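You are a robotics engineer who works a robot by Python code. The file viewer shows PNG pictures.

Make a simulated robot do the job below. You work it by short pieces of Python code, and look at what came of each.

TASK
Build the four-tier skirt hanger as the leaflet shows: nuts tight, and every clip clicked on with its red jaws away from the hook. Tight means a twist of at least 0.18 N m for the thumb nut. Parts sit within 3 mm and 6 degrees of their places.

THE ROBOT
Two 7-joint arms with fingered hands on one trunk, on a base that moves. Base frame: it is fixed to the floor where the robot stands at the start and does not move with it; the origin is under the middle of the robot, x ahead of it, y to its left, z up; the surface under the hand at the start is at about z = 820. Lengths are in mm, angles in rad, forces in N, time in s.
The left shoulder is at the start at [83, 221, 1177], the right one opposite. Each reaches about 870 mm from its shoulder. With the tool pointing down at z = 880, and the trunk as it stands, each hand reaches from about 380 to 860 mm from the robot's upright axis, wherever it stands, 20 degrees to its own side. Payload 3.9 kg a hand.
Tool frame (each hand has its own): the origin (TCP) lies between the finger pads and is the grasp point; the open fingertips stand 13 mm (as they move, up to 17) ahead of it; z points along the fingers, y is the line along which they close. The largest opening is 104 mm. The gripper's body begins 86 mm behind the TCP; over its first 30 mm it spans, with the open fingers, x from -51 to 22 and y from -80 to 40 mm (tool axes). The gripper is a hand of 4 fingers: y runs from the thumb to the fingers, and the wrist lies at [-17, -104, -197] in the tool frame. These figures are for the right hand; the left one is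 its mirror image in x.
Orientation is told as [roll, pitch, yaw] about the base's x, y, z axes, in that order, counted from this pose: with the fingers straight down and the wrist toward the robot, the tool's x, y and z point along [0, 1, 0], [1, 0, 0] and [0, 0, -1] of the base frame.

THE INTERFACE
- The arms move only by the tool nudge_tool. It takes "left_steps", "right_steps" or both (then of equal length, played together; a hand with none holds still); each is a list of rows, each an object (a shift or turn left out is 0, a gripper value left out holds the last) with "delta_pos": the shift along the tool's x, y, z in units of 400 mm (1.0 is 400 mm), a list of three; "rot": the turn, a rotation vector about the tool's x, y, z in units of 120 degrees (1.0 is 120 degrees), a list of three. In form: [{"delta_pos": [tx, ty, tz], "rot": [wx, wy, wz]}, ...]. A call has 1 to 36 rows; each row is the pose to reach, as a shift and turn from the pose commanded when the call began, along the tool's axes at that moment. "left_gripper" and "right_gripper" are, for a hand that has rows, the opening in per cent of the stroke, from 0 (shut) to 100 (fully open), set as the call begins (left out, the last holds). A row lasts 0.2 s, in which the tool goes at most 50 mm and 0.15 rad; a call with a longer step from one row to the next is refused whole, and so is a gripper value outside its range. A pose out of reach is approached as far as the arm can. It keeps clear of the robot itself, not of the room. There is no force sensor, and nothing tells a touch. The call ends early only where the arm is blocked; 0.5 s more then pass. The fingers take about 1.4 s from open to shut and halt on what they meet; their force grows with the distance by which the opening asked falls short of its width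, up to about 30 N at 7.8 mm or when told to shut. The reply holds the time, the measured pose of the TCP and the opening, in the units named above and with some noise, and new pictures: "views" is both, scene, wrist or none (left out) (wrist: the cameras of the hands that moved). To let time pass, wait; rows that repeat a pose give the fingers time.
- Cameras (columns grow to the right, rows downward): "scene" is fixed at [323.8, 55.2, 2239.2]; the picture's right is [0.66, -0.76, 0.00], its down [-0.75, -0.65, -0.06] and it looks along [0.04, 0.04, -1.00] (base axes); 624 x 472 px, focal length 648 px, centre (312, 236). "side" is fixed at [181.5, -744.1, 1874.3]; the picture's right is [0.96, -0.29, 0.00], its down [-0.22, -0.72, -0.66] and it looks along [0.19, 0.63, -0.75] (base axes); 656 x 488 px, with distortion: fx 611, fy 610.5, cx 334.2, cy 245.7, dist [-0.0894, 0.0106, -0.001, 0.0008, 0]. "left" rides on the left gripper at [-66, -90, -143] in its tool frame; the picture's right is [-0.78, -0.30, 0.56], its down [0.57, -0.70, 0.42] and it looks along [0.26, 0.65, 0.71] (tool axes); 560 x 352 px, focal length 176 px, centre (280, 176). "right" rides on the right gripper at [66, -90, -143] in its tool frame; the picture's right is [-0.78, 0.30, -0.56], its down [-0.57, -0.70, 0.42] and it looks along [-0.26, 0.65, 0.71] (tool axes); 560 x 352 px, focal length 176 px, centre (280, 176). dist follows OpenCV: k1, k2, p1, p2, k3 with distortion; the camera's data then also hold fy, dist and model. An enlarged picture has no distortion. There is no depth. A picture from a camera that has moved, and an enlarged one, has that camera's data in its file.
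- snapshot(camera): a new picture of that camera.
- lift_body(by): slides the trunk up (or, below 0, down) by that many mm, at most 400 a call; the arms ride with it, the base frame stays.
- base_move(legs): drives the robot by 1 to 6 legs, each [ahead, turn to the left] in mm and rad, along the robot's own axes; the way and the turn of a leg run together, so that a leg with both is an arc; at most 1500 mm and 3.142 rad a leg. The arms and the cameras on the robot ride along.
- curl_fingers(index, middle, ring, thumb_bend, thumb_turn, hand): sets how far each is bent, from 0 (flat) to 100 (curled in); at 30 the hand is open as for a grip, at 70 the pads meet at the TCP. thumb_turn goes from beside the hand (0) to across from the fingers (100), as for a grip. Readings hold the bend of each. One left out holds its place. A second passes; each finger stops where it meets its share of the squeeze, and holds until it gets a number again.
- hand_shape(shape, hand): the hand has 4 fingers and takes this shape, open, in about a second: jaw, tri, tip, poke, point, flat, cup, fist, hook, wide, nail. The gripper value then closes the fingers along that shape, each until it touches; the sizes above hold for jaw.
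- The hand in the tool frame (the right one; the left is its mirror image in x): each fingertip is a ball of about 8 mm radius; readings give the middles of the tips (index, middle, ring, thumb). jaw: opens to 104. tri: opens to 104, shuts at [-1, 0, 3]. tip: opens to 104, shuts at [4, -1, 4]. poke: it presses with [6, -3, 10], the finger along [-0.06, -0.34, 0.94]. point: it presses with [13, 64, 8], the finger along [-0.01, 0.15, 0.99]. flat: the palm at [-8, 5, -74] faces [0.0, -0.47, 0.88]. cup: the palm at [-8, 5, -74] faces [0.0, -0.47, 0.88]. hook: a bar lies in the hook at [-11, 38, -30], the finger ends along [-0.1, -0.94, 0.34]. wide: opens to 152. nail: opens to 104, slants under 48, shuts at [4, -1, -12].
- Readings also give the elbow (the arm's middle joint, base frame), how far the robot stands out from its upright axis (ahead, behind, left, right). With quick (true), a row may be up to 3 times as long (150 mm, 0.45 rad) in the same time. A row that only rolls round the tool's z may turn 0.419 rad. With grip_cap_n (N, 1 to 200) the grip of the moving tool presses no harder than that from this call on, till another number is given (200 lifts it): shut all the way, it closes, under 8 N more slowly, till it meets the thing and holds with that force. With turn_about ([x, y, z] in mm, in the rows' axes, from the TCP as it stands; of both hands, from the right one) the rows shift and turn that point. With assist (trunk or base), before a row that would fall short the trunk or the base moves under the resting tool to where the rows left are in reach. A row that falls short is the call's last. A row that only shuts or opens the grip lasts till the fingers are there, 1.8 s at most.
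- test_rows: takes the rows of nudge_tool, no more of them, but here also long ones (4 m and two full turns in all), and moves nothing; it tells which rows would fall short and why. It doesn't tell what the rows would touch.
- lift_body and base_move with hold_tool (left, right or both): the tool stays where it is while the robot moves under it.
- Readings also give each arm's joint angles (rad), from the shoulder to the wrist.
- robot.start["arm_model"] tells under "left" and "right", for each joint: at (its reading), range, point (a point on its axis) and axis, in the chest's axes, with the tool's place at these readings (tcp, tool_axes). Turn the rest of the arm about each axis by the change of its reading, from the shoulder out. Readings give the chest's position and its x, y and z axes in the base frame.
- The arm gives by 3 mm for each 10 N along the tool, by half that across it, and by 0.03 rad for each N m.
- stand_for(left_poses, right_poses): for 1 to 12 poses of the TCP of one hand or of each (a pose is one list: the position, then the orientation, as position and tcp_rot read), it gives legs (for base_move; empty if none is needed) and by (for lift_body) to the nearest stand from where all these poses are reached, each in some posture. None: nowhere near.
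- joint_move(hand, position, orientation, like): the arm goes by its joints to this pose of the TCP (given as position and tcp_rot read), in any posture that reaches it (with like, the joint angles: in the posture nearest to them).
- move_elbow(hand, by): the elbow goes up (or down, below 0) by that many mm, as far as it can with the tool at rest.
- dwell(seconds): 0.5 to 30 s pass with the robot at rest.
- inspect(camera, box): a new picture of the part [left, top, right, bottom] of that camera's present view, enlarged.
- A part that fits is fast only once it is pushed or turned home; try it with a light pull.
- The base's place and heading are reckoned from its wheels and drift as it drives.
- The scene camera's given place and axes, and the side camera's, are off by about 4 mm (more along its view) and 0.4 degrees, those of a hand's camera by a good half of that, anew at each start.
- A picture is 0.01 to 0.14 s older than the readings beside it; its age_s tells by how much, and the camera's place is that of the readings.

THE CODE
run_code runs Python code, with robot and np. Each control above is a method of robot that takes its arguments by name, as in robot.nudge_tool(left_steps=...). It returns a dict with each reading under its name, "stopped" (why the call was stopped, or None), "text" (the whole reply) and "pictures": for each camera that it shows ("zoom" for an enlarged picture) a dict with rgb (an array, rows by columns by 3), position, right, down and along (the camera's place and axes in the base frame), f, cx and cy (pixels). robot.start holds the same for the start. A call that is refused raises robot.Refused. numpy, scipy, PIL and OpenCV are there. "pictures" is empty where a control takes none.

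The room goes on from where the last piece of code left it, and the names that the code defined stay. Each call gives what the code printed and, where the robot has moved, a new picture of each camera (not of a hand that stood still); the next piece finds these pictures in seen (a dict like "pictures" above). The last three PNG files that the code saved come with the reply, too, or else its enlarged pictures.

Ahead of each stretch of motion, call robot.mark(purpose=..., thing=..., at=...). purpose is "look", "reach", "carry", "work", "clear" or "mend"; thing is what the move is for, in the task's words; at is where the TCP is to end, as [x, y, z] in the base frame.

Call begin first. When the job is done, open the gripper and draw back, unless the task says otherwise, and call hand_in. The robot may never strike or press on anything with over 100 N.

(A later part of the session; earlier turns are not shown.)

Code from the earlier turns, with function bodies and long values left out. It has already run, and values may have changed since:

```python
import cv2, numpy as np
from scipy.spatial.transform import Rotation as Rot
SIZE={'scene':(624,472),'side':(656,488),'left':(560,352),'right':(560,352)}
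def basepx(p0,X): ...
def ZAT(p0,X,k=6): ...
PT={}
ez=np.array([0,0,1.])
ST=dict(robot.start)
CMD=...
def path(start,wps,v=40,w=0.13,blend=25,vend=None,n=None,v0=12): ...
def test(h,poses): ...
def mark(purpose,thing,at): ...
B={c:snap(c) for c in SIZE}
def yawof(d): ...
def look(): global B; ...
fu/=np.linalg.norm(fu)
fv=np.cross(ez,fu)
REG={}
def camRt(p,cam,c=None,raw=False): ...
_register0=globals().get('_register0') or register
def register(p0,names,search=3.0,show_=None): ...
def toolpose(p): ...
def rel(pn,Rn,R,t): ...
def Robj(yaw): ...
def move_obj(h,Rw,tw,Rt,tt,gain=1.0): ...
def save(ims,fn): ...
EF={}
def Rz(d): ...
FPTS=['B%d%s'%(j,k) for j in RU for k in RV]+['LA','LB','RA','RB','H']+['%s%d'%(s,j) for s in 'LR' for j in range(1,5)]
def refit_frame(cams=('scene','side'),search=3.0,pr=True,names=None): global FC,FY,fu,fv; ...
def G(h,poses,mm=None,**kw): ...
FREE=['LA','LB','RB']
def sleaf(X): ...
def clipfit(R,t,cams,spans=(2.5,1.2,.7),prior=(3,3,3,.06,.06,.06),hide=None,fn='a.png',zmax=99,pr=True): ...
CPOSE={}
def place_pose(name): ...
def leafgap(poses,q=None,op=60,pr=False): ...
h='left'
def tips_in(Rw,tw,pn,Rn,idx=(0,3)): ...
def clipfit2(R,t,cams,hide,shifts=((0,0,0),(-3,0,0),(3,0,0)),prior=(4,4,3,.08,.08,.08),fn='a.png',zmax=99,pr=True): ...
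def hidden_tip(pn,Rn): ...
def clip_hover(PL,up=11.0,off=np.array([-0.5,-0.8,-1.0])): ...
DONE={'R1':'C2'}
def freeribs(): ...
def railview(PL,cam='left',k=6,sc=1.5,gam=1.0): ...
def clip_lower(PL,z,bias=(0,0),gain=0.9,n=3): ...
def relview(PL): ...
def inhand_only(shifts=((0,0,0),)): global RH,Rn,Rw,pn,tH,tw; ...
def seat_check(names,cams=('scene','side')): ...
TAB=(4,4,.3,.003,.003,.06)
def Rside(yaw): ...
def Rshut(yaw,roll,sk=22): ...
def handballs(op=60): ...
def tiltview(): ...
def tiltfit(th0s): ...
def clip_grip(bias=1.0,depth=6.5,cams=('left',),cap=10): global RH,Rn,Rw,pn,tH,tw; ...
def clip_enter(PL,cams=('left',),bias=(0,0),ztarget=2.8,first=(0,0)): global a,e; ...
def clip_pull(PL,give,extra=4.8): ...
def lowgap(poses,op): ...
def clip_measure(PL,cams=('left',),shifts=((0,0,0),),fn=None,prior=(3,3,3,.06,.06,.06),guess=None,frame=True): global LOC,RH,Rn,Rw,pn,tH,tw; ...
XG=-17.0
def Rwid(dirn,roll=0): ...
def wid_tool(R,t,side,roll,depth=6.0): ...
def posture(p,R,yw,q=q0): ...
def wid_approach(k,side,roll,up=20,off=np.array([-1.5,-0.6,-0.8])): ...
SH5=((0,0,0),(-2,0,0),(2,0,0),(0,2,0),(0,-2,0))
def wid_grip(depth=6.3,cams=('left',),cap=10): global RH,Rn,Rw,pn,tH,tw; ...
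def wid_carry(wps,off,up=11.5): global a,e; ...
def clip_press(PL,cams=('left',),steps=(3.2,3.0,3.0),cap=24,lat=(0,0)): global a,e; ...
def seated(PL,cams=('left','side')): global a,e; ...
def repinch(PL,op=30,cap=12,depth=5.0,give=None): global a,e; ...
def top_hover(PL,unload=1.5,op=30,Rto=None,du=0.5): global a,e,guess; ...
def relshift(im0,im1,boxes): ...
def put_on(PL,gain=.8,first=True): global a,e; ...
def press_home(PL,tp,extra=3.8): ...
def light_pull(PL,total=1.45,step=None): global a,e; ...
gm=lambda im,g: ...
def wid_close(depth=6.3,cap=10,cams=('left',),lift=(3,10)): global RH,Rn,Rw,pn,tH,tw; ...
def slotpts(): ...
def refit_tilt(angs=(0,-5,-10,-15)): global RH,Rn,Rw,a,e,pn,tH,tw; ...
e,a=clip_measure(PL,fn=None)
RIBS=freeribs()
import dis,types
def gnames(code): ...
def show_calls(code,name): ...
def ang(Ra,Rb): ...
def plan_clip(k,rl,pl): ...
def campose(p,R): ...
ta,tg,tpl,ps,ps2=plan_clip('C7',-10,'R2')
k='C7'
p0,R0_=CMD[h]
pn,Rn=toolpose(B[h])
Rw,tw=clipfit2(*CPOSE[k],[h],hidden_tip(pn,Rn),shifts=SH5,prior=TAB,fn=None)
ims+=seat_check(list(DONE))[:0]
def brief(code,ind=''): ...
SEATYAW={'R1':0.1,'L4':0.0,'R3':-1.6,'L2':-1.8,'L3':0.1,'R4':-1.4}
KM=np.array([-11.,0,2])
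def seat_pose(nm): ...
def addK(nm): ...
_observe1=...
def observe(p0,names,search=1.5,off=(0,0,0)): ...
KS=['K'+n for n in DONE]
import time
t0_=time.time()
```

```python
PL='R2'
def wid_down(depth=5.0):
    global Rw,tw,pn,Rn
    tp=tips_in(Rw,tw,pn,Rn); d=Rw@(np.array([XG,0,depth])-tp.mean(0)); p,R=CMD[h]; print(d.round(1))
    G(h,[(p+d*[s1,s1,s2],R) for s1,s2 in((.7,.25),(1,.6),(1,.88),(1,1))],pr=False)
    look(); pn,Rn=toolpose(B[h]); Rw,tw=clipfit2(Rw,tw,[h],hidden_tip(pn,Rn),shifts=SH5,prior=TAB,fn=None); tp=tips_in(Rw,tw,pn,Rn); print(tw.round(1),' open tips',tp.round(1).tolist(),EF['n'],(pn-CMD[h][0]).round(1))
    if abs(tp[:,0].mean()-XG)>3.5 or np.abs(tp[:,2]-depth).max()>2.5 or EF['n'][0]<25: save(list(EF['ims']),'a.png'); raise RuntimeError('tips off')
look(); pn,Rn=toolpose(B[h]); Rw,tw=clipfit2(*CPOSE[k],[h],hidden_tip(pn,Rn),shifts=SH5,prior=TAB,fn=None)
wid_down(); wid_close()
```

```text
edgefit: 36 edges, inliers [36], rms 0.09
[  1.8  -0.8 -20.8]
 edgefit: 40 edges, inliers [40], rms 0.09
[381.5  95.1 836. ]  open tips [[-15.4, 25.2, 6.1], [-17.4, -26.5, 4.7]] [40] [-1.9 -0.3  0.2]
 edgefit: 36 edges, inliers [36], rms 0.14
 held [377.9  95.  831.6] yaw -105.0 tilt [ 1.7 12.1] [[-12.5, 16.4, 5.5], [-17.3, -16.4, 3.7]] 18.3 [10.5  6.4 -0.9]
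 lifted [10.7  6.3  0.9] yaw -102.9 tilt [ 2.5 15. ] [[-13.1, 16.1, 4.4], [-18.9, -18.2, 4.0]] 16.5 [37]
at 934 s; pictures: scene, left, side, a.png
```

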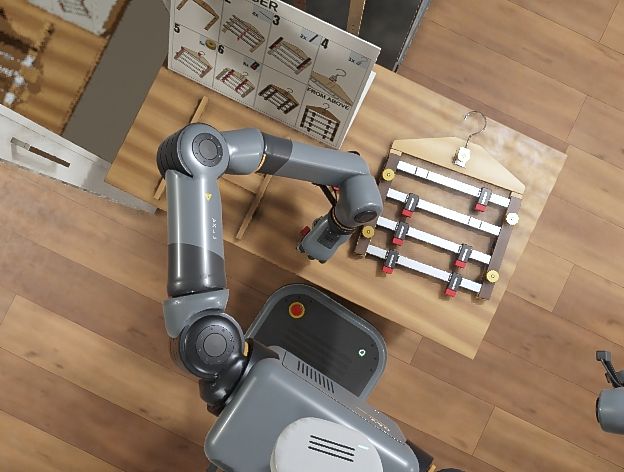

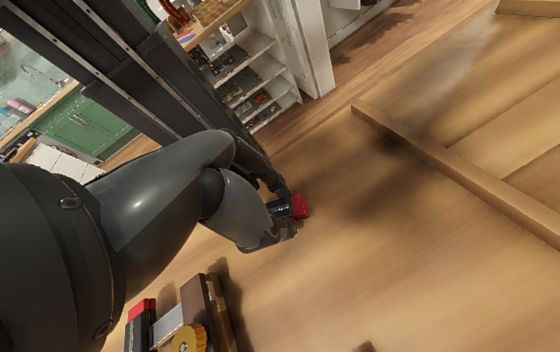

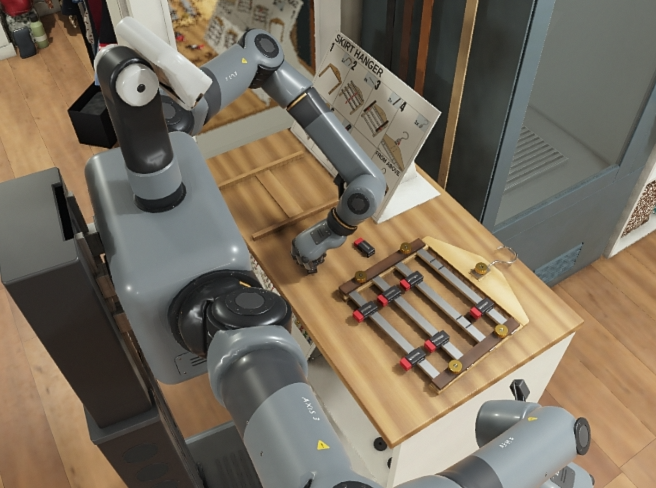

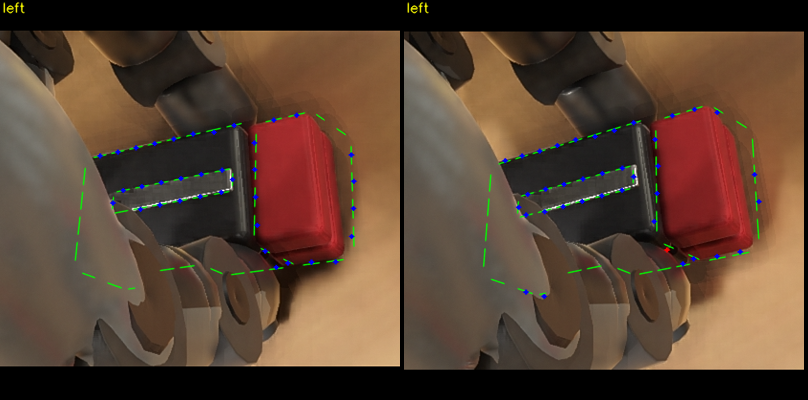

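```python
look(); REG.pop(h,None); pn,Rn=toolpose(B[h]); hide_=hidden_tip(pn,Rn)
c_=(pn+np.array(ST['left_fingertips'])[[0,3]]@Rn.T).mean(0); res=[]
for yw in(-95,-100,-105):
    for dx in(-15,-17.5):
        Rg=Robj(yw); t0=c_-Rg@np.array([dx,0,5.5])
        R_,t_=clipfit2(Rg,t0,[h],hide_,shifts=((0,0,0),),prior=(3,3,2,.02,.02,.08),fn=None,pr=False)
        res.append((sum(EF['n'])*(1-EF['rms']),R_,t_,list(EF['ims']))); print(yw,dx,EF['n'],round(EF['rms'],2),t_.round(1),round(yawof(R_[:,0]),1),np.degrees(R_[:2,2]).round(1),tips_in(R_,t_,pn,Rn).round(1).tolist())
_,Rw,tw,ims=max(res,key=lambda r:r[0])
save(ims+[gm(ZAT(B['side'],tw,k=6)['rgb'],.6),gm(ZAT(B[h],tw+Rw@[-15,0,5],k=6)['rgb'],.6)],'a.png')
```

```text
-95 -15 [33] 0.16 [381.4  95.4 844.1] -93.9 [ 0.8 -1.5] [[-16.7, 16.9, 5.7], [-16.8, -17.9, 4.9]]
-95 -17.5 [33] 0.12 [381.2  95.1 843.9] -94.6 [1. 0.] [[-16.7, 17.0, 5.9], [-17.3, -17.8, 5.1]]
-100 -15 [33] 0.16 [381.3  95.4 844.1] -93.9 [ 0.8 -1.4] [[-16.7, 16.9, 5.7], [-16.9, -17.9, 4.8]]
-100 -17.5 [34] 0.21 [381.   94.5 843.6] -97.2 [1. 5.] [[-15.9, 17.5, 7.2], [-18.2, -17.2, 6.2]]
-105 -15 [32] 0.12 [380.6  95.1 842.9] -94.5 [ 0.2 -0.9] [[-16.8, 16.3, 4.8], [-17.3, -18.5, 3.5]]
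-105 -17.5 [32] 0.16 [389.7  98.3 860.3] -93.4 [ 7.4 -2.2] [[-14.0, 27.5, 18.7], [-13.9, -7.1, 21.9]]
at 934 s; pictures: a.png
```

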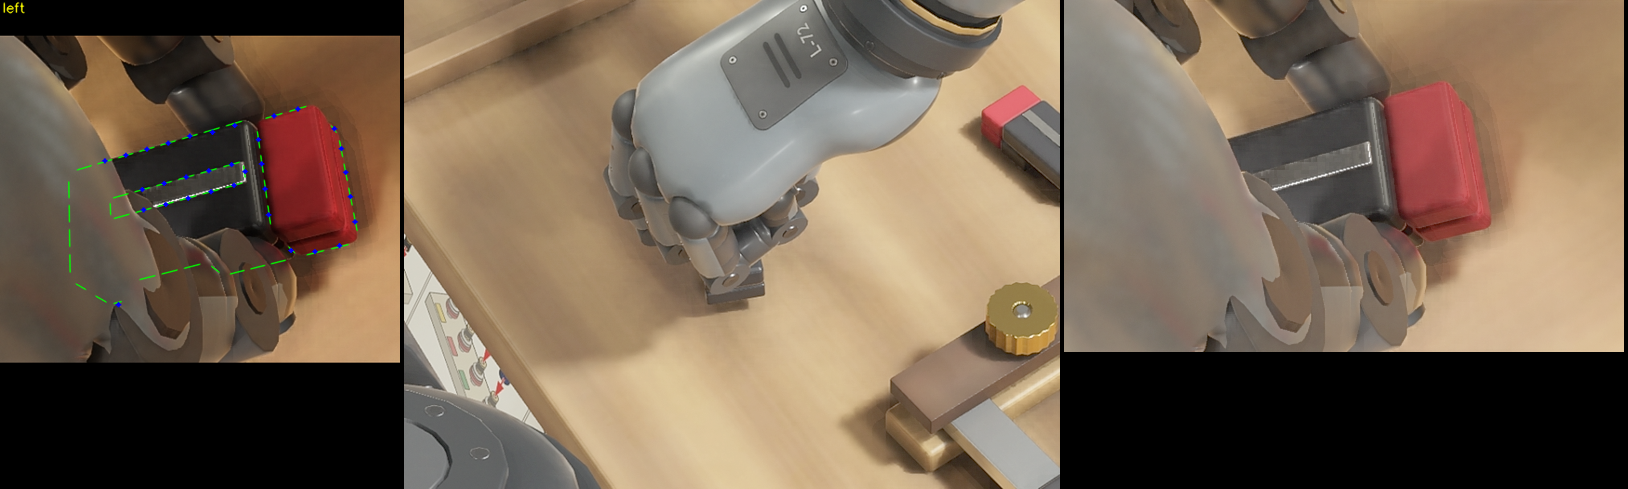

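```python
Rg=Robj(-94.6); t0=c_-Rg@np.array([-17.1,0,5.5])
for cams in(['left'],['left','side']):
    R_,t_=clipfit2(Rg,t0,cams,hide_,shifts=((0,0,0),),prior=(1.5,1.,1.,.006,.006,.04),fn=None,pr=False)
    print(cams,EF['n'],round(EF['rms'],2),t_.round(1),round(yawof(R_[:,0]),1),np.degrees(R_[:2,2]).round(1),tips_in(R_,t_,pn,Rn).round(1).tolist())
    if cams==['left']: Rw,tw=R_,t_
RH,tH=rel(pn,Rn,Rw,tw); print(tH.round(2))
th=clip_hover(PL,12.5,off=np.array([-2.0,-0.8,0.])); p0,R0_=CMD[h]
ps=path(CMD[h],[(p0+[0,0,46],R0_),(np.r_[th[0][:2]*.88+p0[:2]*.12,p0[2]+50],th[1]),(th[0]+[0,0,12],th[1]),th],v=38,w=0.14,blend=14,vend=5,v0=9)
o,q_=leafgap(ps,op=24); lg=lowgap(ps,24); print(len(ps),'leaf',o[:,0].min().round(),o[:,2].min().round(),'margin',o[:,3].min().round(2),q_.round(2),lg); t_=test(h,ps)['text']; print(t_[:60])
print([ (p_+R_@tH).round().tolist() for p_,R_ in ps])
```

```text
['left'] [33] 0.12 [381.2  95.1 843.9] -94.7 [0.2 0. ] [[-16.7, 16.9, 6.1], [-17.3, -17.8, 4.8]]
['left', 'side'] [33, 11] 0.17 [380.   95.  842.3] -95.9 [0.  0.1] [[-16.5, 16.1, 4.6], [-17.9, -18.6, 3.2]]
[11.23  3.5  -4.73]
20 leaf 152.0 102.0 margin 0.35 [ 1.41  0.52 -1.86  1.2  -0.84  0.44  2.57] [69. 82. 72. 57. 42. 29. 20. 17. 20. 28. 28. 29. 30. 36. 46. 38. 33. 30. 22. 15.]
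every row is in reach
left fingertips at the last pose, as n
[[383.0, 95.0, 859.0], [384.0, 94.0, 885.0], [399.0, 80.0, 891.0], [415.0, 65.0, 891.0], [432.0, 50.0, 892.0], [448.0, 36.0, 892.0], [463.0, 21.0, 892.0], [479.0, 7.0, 893.0], [495.0, -6.0, 893.0], [510.0, -20.0, 893.0], [526.0, -34.0, 893.0], [541.0, -47.0, 894.0], [556.0, -61.0, 894.0], [570.0, -74.0, 894.0], [585.0, -87.0, 895.0], [599.0, -100.0, 895.0], [614.0, -116.0, 891.0], [629.0, -131.0, 880.0], [638.0, -140.0, 870.0], [639.0, -141.0, 861.0]]
at 934 s; pictures: scene, side, 14541_zoom.png, 14542_zoom.png, 14543_zoom.png
```

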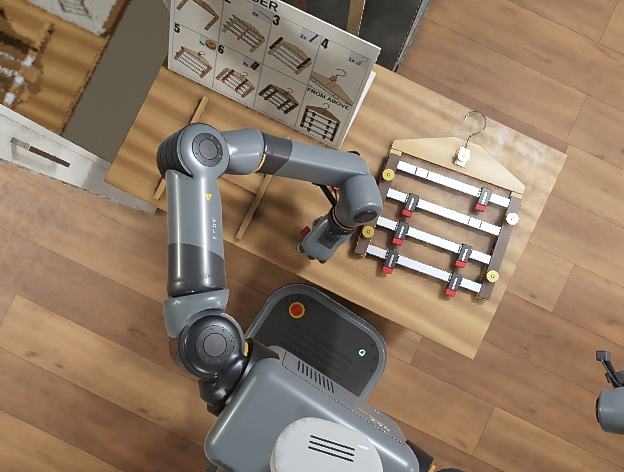

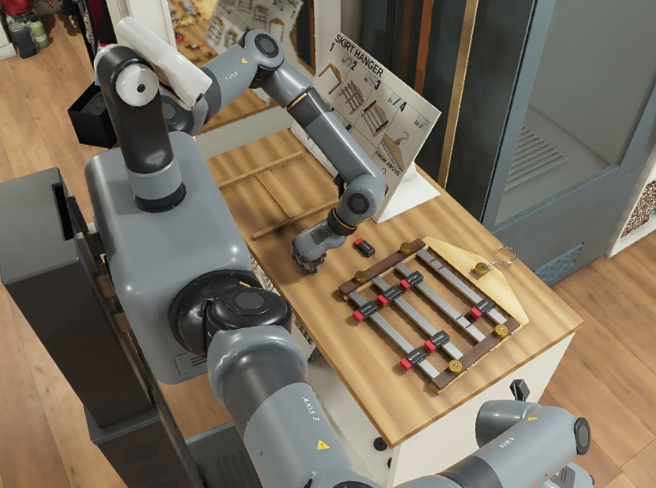

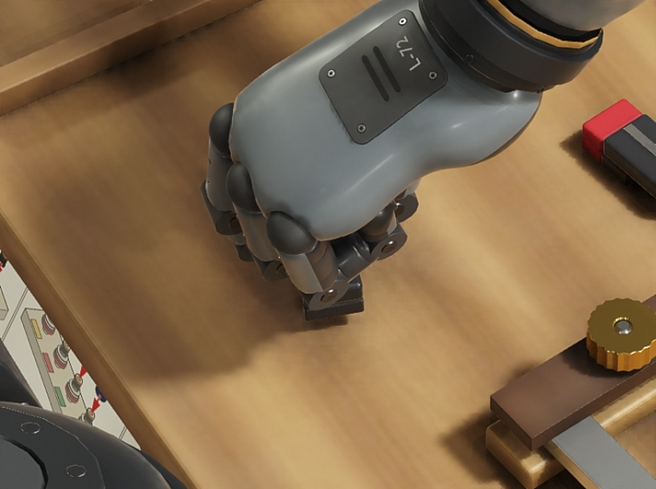

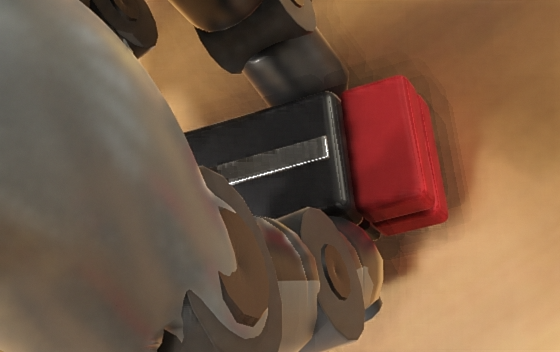

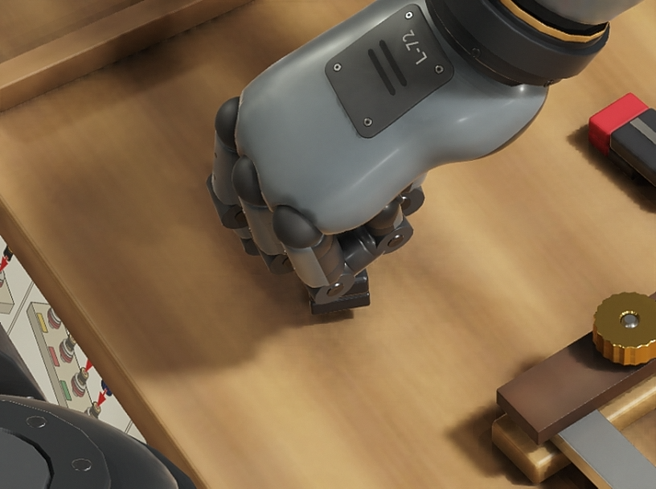

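```python
G(h,ps+[ps[-1]])
def measure2(PL,marks,cams=('left',),prior=(1.5,1.5,1.5,.012,.012,.04),guess=None,fixed=None,shifts=((0,0,0),)):
    global Rw,tw,RH,tH,pn,Rn,e,a
    look()
    if fixed: refit_frame(cams=('side',),names=fixed)
    pn,Rn=register(B[h],marks,3.0); hide=hidden_tip(pn,Rn)
    R_,t_=guess or (Rn@RH,pn+Rn@tH)
    Rw,tw=clipfit2(R_,t_,list(cams),hide,shifts=shifts,fn=None,prior=prior); RH,tH=rel(pn,Rn,Rw,tw); Rt,tt=place_pose(PL)
    e=(tw-tt)@np.c_[fu,fv,ez]; a=np.degrees(Rot.from_matrix(Rw@Rt.T).as_rotvec()@np.c_[fu,fv,ez])
    print(' clip-place (u,v,z)',e.round(2),'rot',a.round(1),'| in hand',tH.round(1),'| tcp-cmd',(pn-CMD[h][0]).round(1),'op',ST['left_opening'],'tips',tips_in(Rw,tw,pn,Rn).round(1).tolist()); return e,a
MK=['B2c','B2d','KR3','KR4','KR1']
e,a=measure2(PL,MK,fixed=['B1a','B1b','KL4','KR4','KL3']); ims=list(EF['ims'])
save(ims+[railview(PL,gam=.7),railview(PL,'side',sc=2.5,gam=.7)],'a.png')
```

```text
t=938.3 left [ 623.7 -146.7  856.7] rpy [ -9.91   2.06 -54.83] | meas-cmd [-3.1  -1.86 -1.67] mrad [-1.82  5.45 -3.69] | open 19.7
 frame moved [-0.05 -0.12  0.  ] inliers 5/5 now [579.9 -86.5] 21.31
 reg [ 0.2  -1.1   0.34] [-0.7   0.65 -0.18] res [0.04 0.05]
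 edgefit: 32 edges, inliers [32], rms 0.13
 clip-place (u,v,z) [-1.06 -1.39 10.39] rot [ 0.  -0.1  0.1] | in hand [11.5  4.1 -3.9] | tcp-cmd [-3.  -2.2 -1.1] op 19.7 tips [[-17.0, 16.4, 5.1], [-17.5, -18.4, 3.8]]
at 938 s; pictures: scene, left, side, a.png
```

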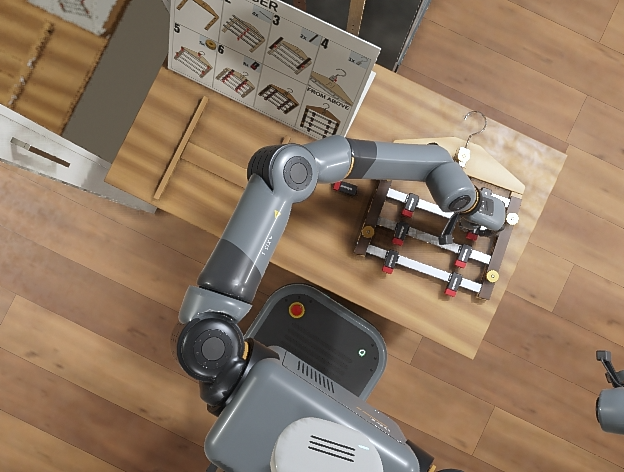

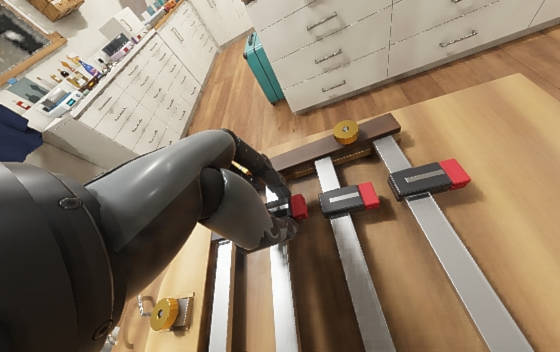

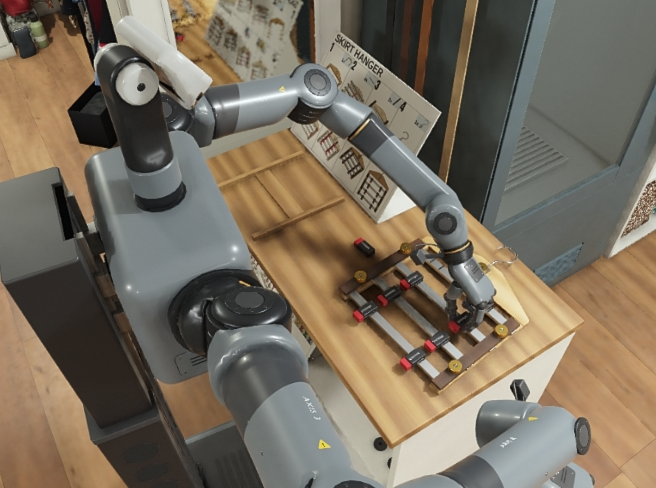

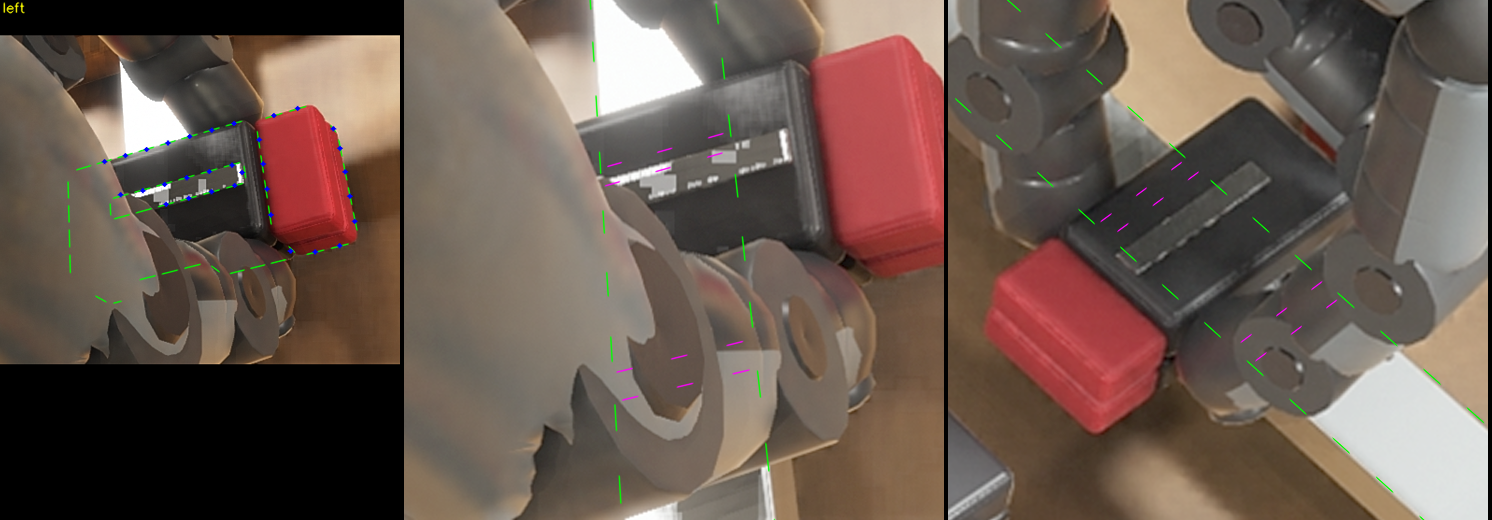

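```python
e,a=measure2(PL,MK,cams=('left','side'),prior=(2,2,2,.05,.05,.05),shifts=((0,0,0),(0,0,-1.5),(1.2,0,0))); ims=list(EF['ims'])
save(ims,'a.png')
```

```text
reg [ 0.2  -1.1   0.35] [-0.7   0.65 -0.18] res [0.04 0.05]
 edgefit: 80 edges, inliers [33, 47], rms 0.13
 clip-place (u,v,z) [-1.15 -0.92 11.16] rot [-0.3  1.3 -0.4] | in hand [11.4  3.6 -4.6] | tcp-cmd [-3.  -2.2 -1.1] op 19.7 tips [[-16.7, 16.9, 6.3], [-17.5, -17.8, 4.9]]
at 938 s; pictures: a.png
```

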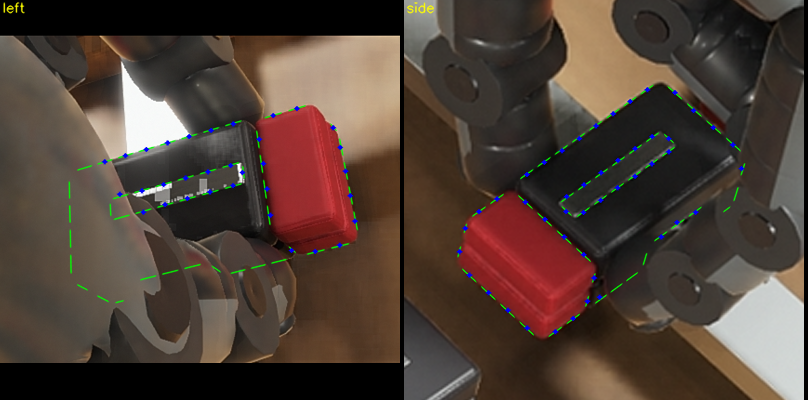

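```python
BIAS=np.array([0.15,-0.15,0.2])
def m2(**kw):
    global e,a
    e,a=measure2(PL,MK,cams=('left','side'),prior=(2,2,2,.05,.05,.05),**kw)
    ub=e[0]-15.5*np.radians(a[1])-BIAS[0]; vb=e[1]+7.7*np.radians(a[0])-BIAS[1]; print('   slot mouth off %.2f, body off %.2f'%(ub,vb)); return ub,vb
def step_to(z,gain,n=2,ub=0.):
    Rt,tt=place_pose(PL); t1=move_obj(h,Rw,tw,Rt,np.r_[(tt+fu*(BIAS[0]+ub)+fv*BIAS[1])[:2],tw[2]],gain=gain); dz=tw[2]-tt[2]-z
    G(h,[(t1[0]-[0,0,dz*s],t1[1]) for s in((.15,.6,1) if n==3 else (.55,1))],pr=False)
step_to(9.3,0.85)
ub,vb=m2(); save(list(EF['ims']),'a.png')
```

```text
reg [-0.23 -1.08 -0.04] [0.1  1.11 0.06] res [0.04 0.05]
 edgefit: 80 edges, inliers [33, 47], rms 0.13
 clip-place (u,v,z) [ 0.54 -0.22  9.4 ] rot [ 0.3 -0.5  0.1] | in hand [11.3  3.8 -4.5] | tcp-cmd [-2.5 -1.8 -1. ] op 20.0 tips [[-16.7, 16.7, 5.9], [-17.5, -18.0, 4.7]]
   slot mouth off 0.52, body off -0.04
at 939 s; pictures: scene, side, a.png
```

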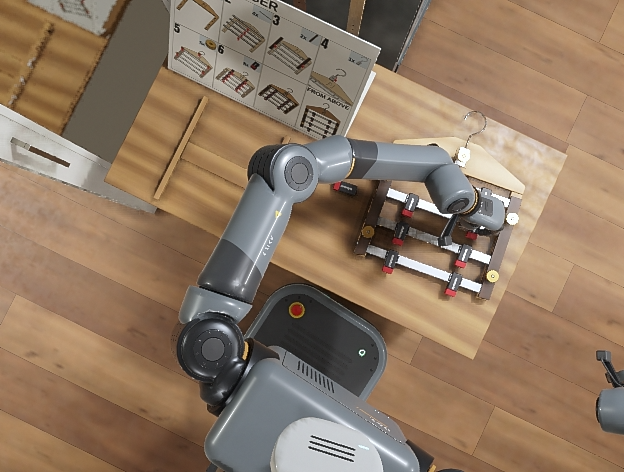

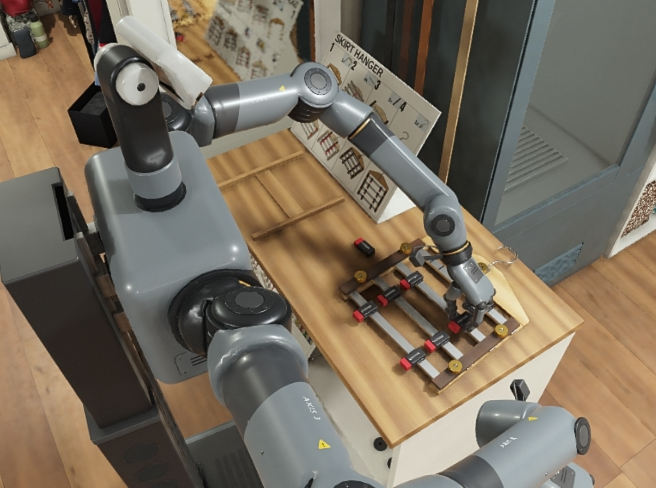

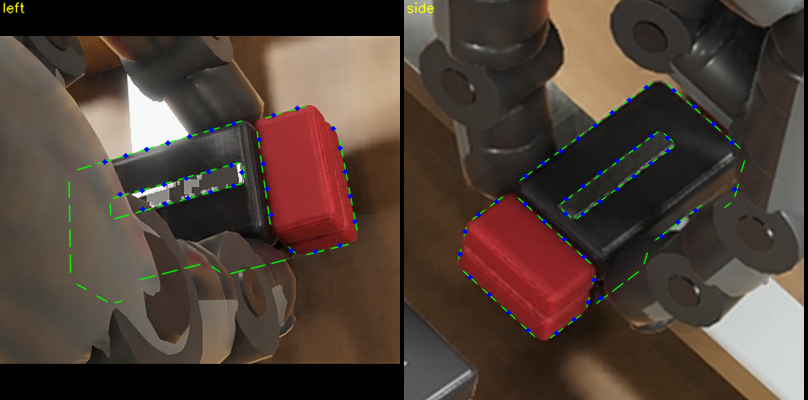

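```python
p,R=CMD[h]; G(h,[(p-fu*0.6-[0,0,1.0],R),(p-fu*0.6-[0,0,3.2],R)],pr=False)
ub,vb=m2(); save(list(EF['ims']),'a.png')
```

```text
reg [-0.69 -1.73 -0.32] [-1.41  1.71 -0.85] res [0.09 0.04]
 edgefit: 75 edges, inliers [33, 42], rms 0.13
 clip-place (u,v,z) [-0.15  0.08  6.87] rot [ 0.2 -1.1 -0.3] | in hand [11.3  3.9 -4.8] | tcp-cmd [-2.7 -1.4 -0.6] op 20.0 tips [[-17.4, 15.3, 4.6], [-16.6, -15.7, 4.6]]
   slot mouth off 0.01, body off 0.26
at 940 s; pictures: scene, side, a.png
```

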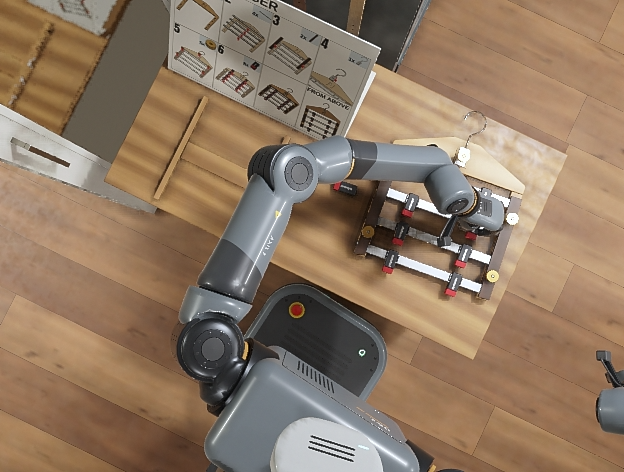

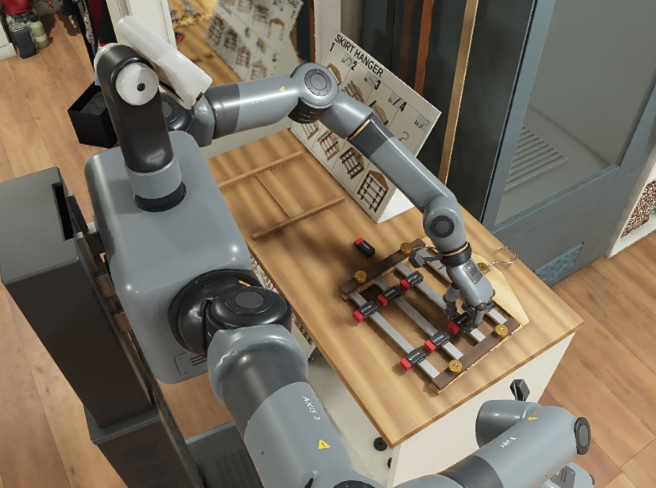

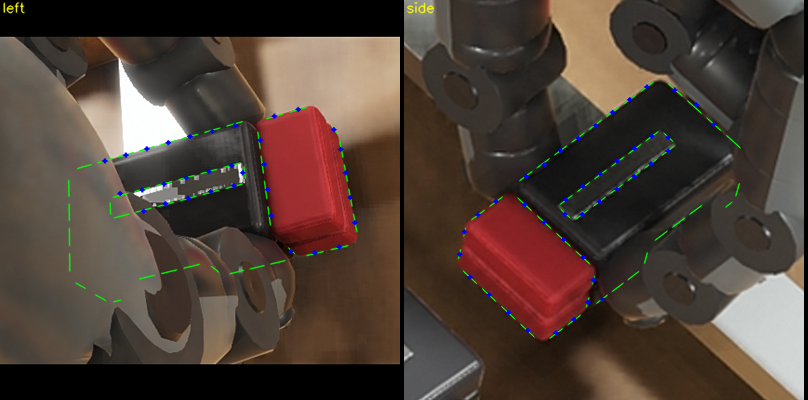

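```python
p,R=CMD[h]; G(h,[(p-[0,0,1.3],R),(p-[0,0,2.8],R)],pr=False)
ub,vb=m2(); ims=list(EF['ims'])
if e[2]<5 and abs(a[1])<3.5:
    p,R=CMD[h]; d=-fv*vb*0.7-fu*ub*0.5; dz=e[2]-1.2; G(h,[(p+d-[0,0,dz*.5],R),(p+d-[0,0,dz],R)],pr=False)
    ub,vb=m2(); ims+=EF['ims']
save(ims,'a.png')
```

```text
reg [-0.5  -1.49 -0.37] [-0.8   1.19 -0.61] res [0.1  0.04]
 edgefit: 76 edges, inliers [33, 43], rms 0.12
 clip-place (u,v,z) [-0.24  0.32  4.11] rot [-0.  -1.8 -0.3] | in hand [11.2  3.9 -5. ] | tcp-cmd [-2.9 -1.2 -0.8] op 20.0 tips [[-17.5, 15.2, 4.6], [-16.7, -15.8, 4.6]]
   slot mouth off 0.11, body off 0.47
 reg [ 0.11 -1.71  0.39] [0.76 1.02 0.52] res [0.06 0.05]
 edgefit: 75 edges, inliers [33, 42], rms 0.14
 clip-place (u,v,z) [ 0.7  -0.27  1.48] rot [ 0.6 -0.  -0. ] | in hand [11.4  3.9 -4.5] | tcp-cmd [-1.9 -1.1 -0.1] op 20.0 tips [[-17.5, 15.2, 4.6], [-16.5, -15.8, 4.8]]
   slot mouth off 0.56, body off -0.04
at 941 s; pictures: scene, left, side, a.png
```

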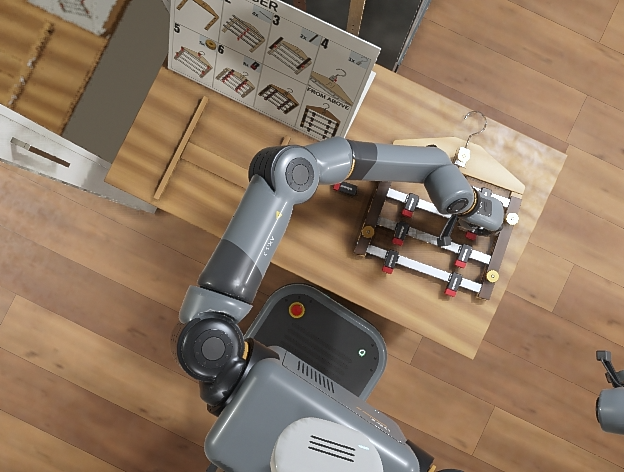

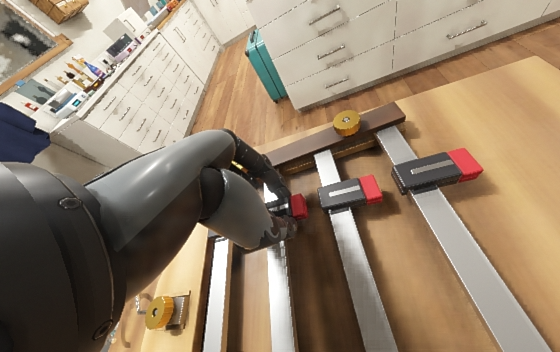

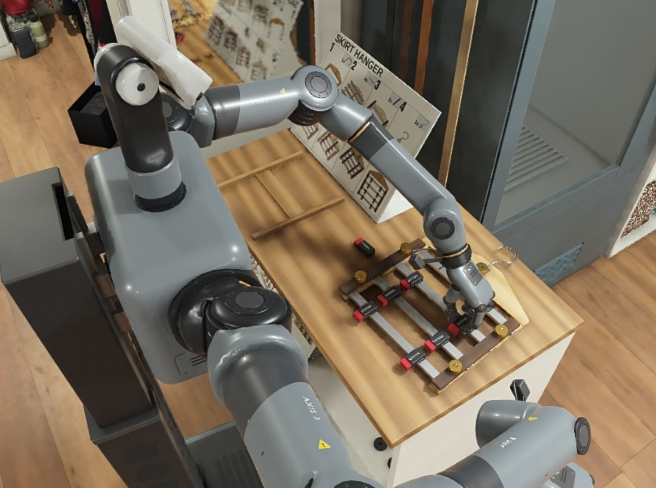

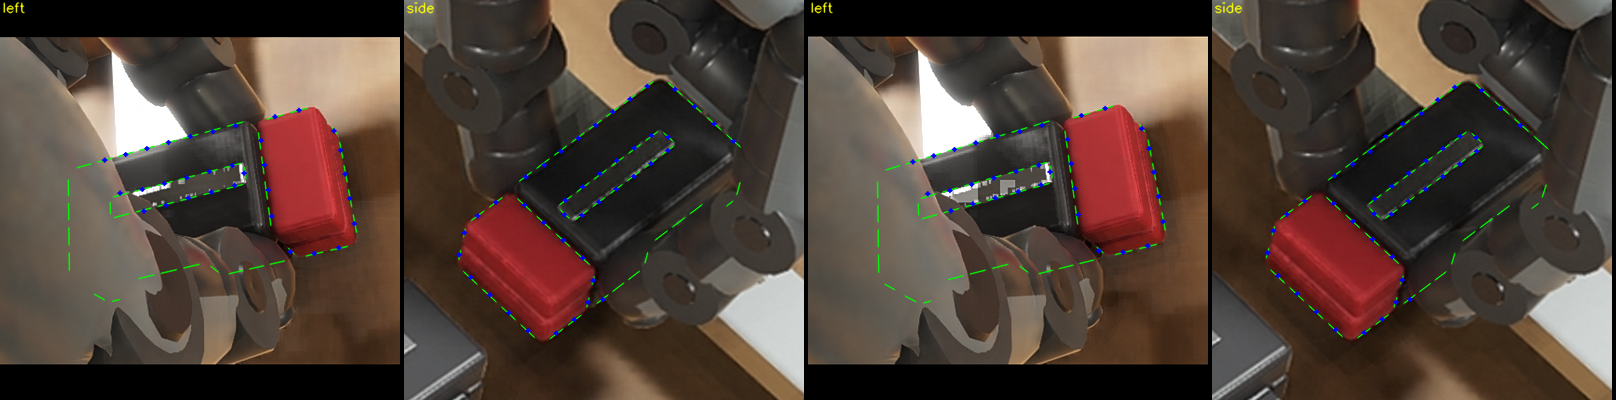

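```python
_clip_measure0=clip_measure
def clip_measure(PL,cams=None,shifts=((0,0,0),),fn=None,prior=(1.5,1.5,2,.05,.05,.05),guess=None,frame=True):
    return measure2(PL,MK,cams=('left','side'),prior=prior,guess=guess,shifts=shifts)
tp=top_hover(PL,unload=0.6,du=0.3,op=29)
save(list(EF['ims'])+[railview(PL,'side',sc=2.5,gam=.7)],'a.png')
```

```text
reg [ 0.54 -1.51 -0.68] [-0.72  0.71 -0.01] res [0.05 0.06]
 edgefit: 84 edges, inliers [40, 44], rms 0.12
 clip-place (u,v,z) [ 0.08 -0.2   1.7 ] rot [ 1.  -3.2 -0. ] | in hand [-0.6 -2.3 16.1] | tcp-cmd [-1.6 -2.3 -0.2] op 16.0 tips [[0.2, 17.7, -12.7], [1.0, -11.7, -12.5]]
 tips over place [[-0.4, 18.1, -14.1], [0.3, -11.3, -14.5]] [[-7.4, 14.5, 4.0], [11.0, -2.8, -45.9], [29.8, -7.1, -53.6], [0.6, -13.8, 3.4]]
at 945 s; pictures: scene, left, side, a.png
```

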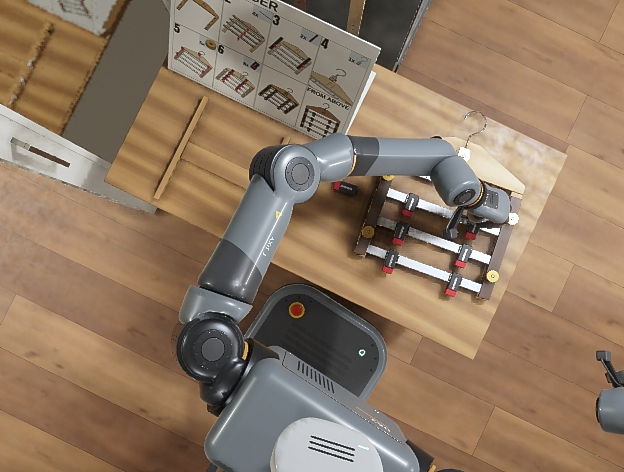

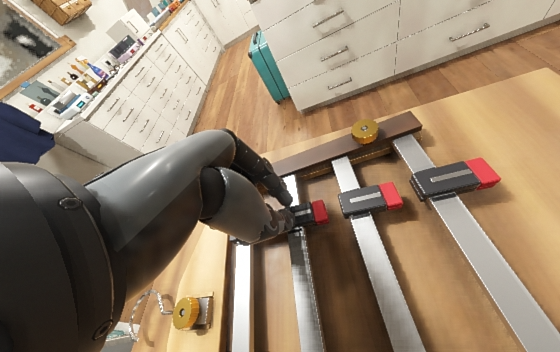

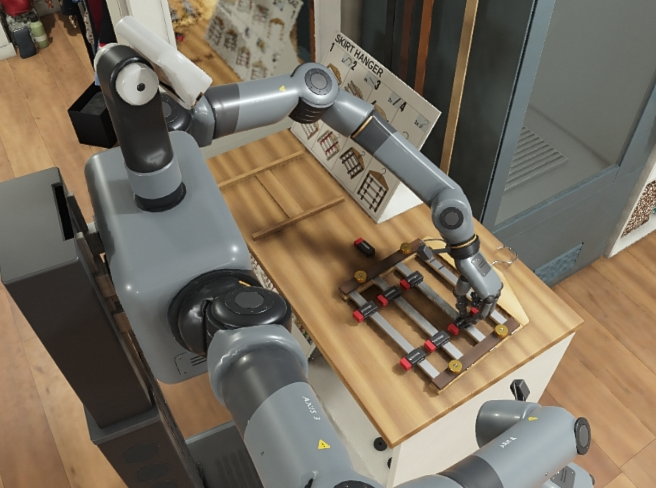

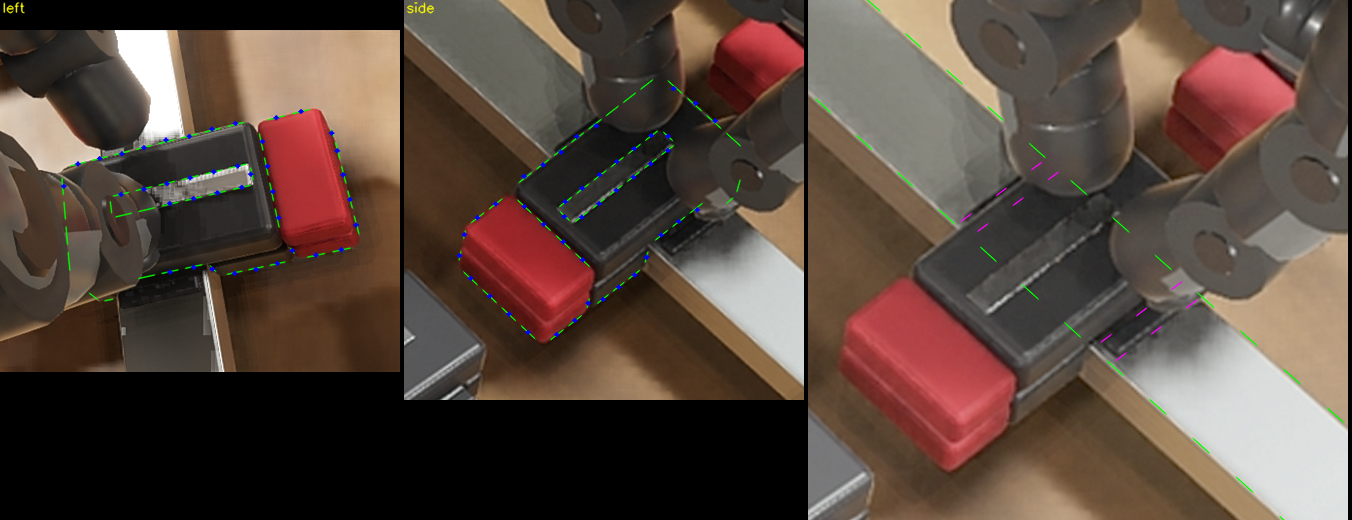

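```python
mark('work','clip',CMD[h][0]-[0,0,9])
p,R=CMD[h]; gap=-tp[:,2].max()-9.4; d=fv*0.5
G(h,[(p+d*min(1,z)-[0,0,z],R) for z in(0.3,0.8,1.6,3.2,gap+1.5,gap+4.5)],pr=False)
tp=seated(PL); save(list(EF['ims'])+[railview(PL,'side',sc=2.5,gam=.7)],'a.png')
```

```text
reg [ 0.32 -2.32 -0.41] [-0.5   1.78 -0.51] res [0.05 0.05]
 edgefit: 75 edges, inliers [35, 40], rms 0.14
 clip-place (u,v,z) [0.37 0.01 0.4 ] rot [ 0.3 -0.8  0.8] | in hand [-0.8 -1.4 12.9] | tcp-cmd [-2.1 -1.7  4.6] op 0.0 tips [[-3.2, 6.0, -11.0], [4.9, -2.0, -11.1]]
   tips over place [[-2.9, 6.2, -11.3], [5.1, -2.0, -11.5]] meas-cmd [-1.9 -0.7  3.8] [35, 40]
at 947 s; pictures: scene, left, side, a.png
```

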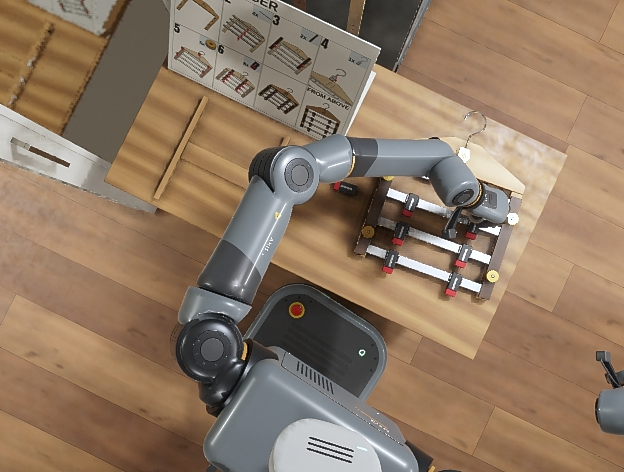

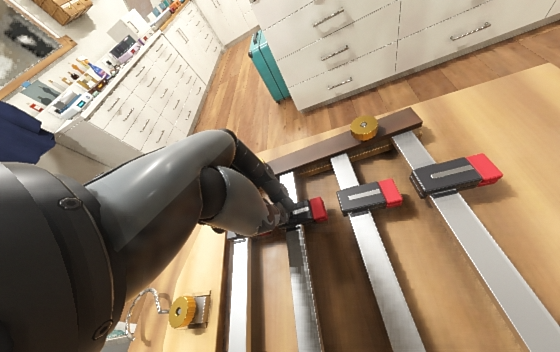

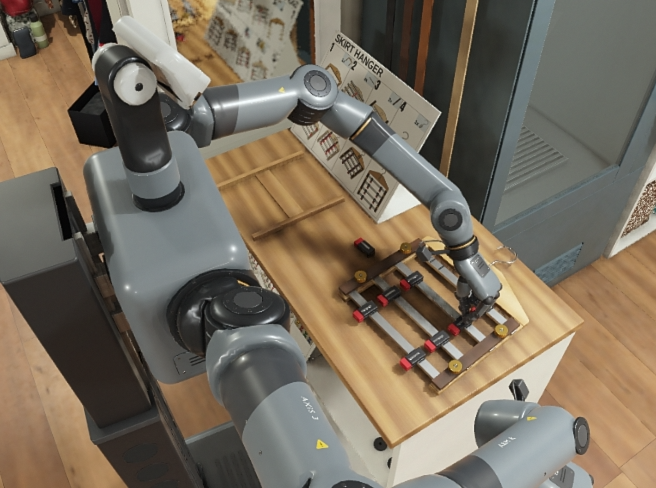

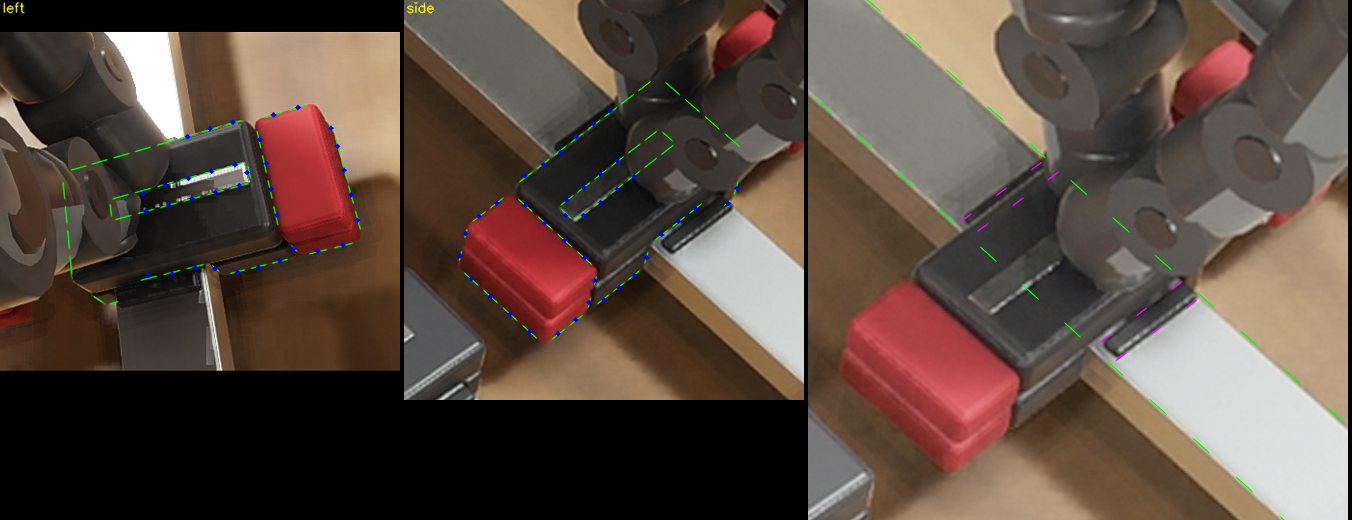

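```python
repinch(PL,op=29,depth=5.0,cap=11)
s0=railview(PL,'side',sc=2.5,gam=.7); z0_=pn[2]-CMD[h][0][2]
im0,im1=light_pull(PL,step=float(np.clip(1.9+z0_,0.9,1.4))); s1=railview(PL,'side',sc=2.5,gam=.7)
print(relshift(s0,s1,[(50,300,200,460)])); save([s0,s1],'a.png')
```

```text
reg [ 0.62 -1.93 -0.43] [0.55 1.25 0.04] res [0.06 0.02]
 edgefit: 82 edges, inliers [37, 45], rms 0.10
 clip-place (u,v,z) [0.44 0.09 0.07] rot [ 0.3 -0.3  1. ] | in hand [14.3  4.2  9.9] | tcp-cmd [-2.  -2.  -0.9] op 29.1 tips [[-17.4, 21.4, -9.0], [-19.6, -23.7, -9.9]]
 open tips [[-16.6, 21.7, -8.8], [-19.6, -23.4, -10.0]] 29.1
 gap [12.  9.  7.]
 reg [-0.28 -2.43 -0.89] [ 0.96  0.69 -0.13] res [1.13 0.2  0.03]
 edgefit: 79 edges, inliers [33, 46], rms 0.14
 clip-place (u,v,z) [ 0.08 -0.02  0.3 ] rot [0.4 0.1 0.9] | in hand [11.1  2.7 -4.7] | tcp-cmd [-1.7 -2.  -1.2] op 17.8 tips [[-17.2, 16.2, 5.8], [-15.0, -16.4, 5.8]]
 pinched [[-16.8, 16.5, 5.6], [-15.2, -16.2, 5.3]] 17.8 [-1.8 -1.2  0.1]
 reg [-0.2  -2.41 -0.91] [ 0.43  2.07 -0.61] res [1.04 0.14 0.04]
 edgefit: 78 edges, inliers [33, 45], rms 0.14
 clip-place (u,v,z) [ 0.08 -0.09  0.51] rot [ 0.1 -0.5  0.7] | in hand [11.   2.7 -4.7] | tcp-cmd [-1.6 -1.9 -1.9] op 17.7 tips [[-17.1, 16.2, 5.8], [-15.0, -16.4, 5.6]]
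 pull 0.9, hand rose 0.2 meas-cmd [-1.8 -1.2 -0.7]
[(0, 0, 0.99)]
at 952 s; pictures: scene, left, side, a.png
```

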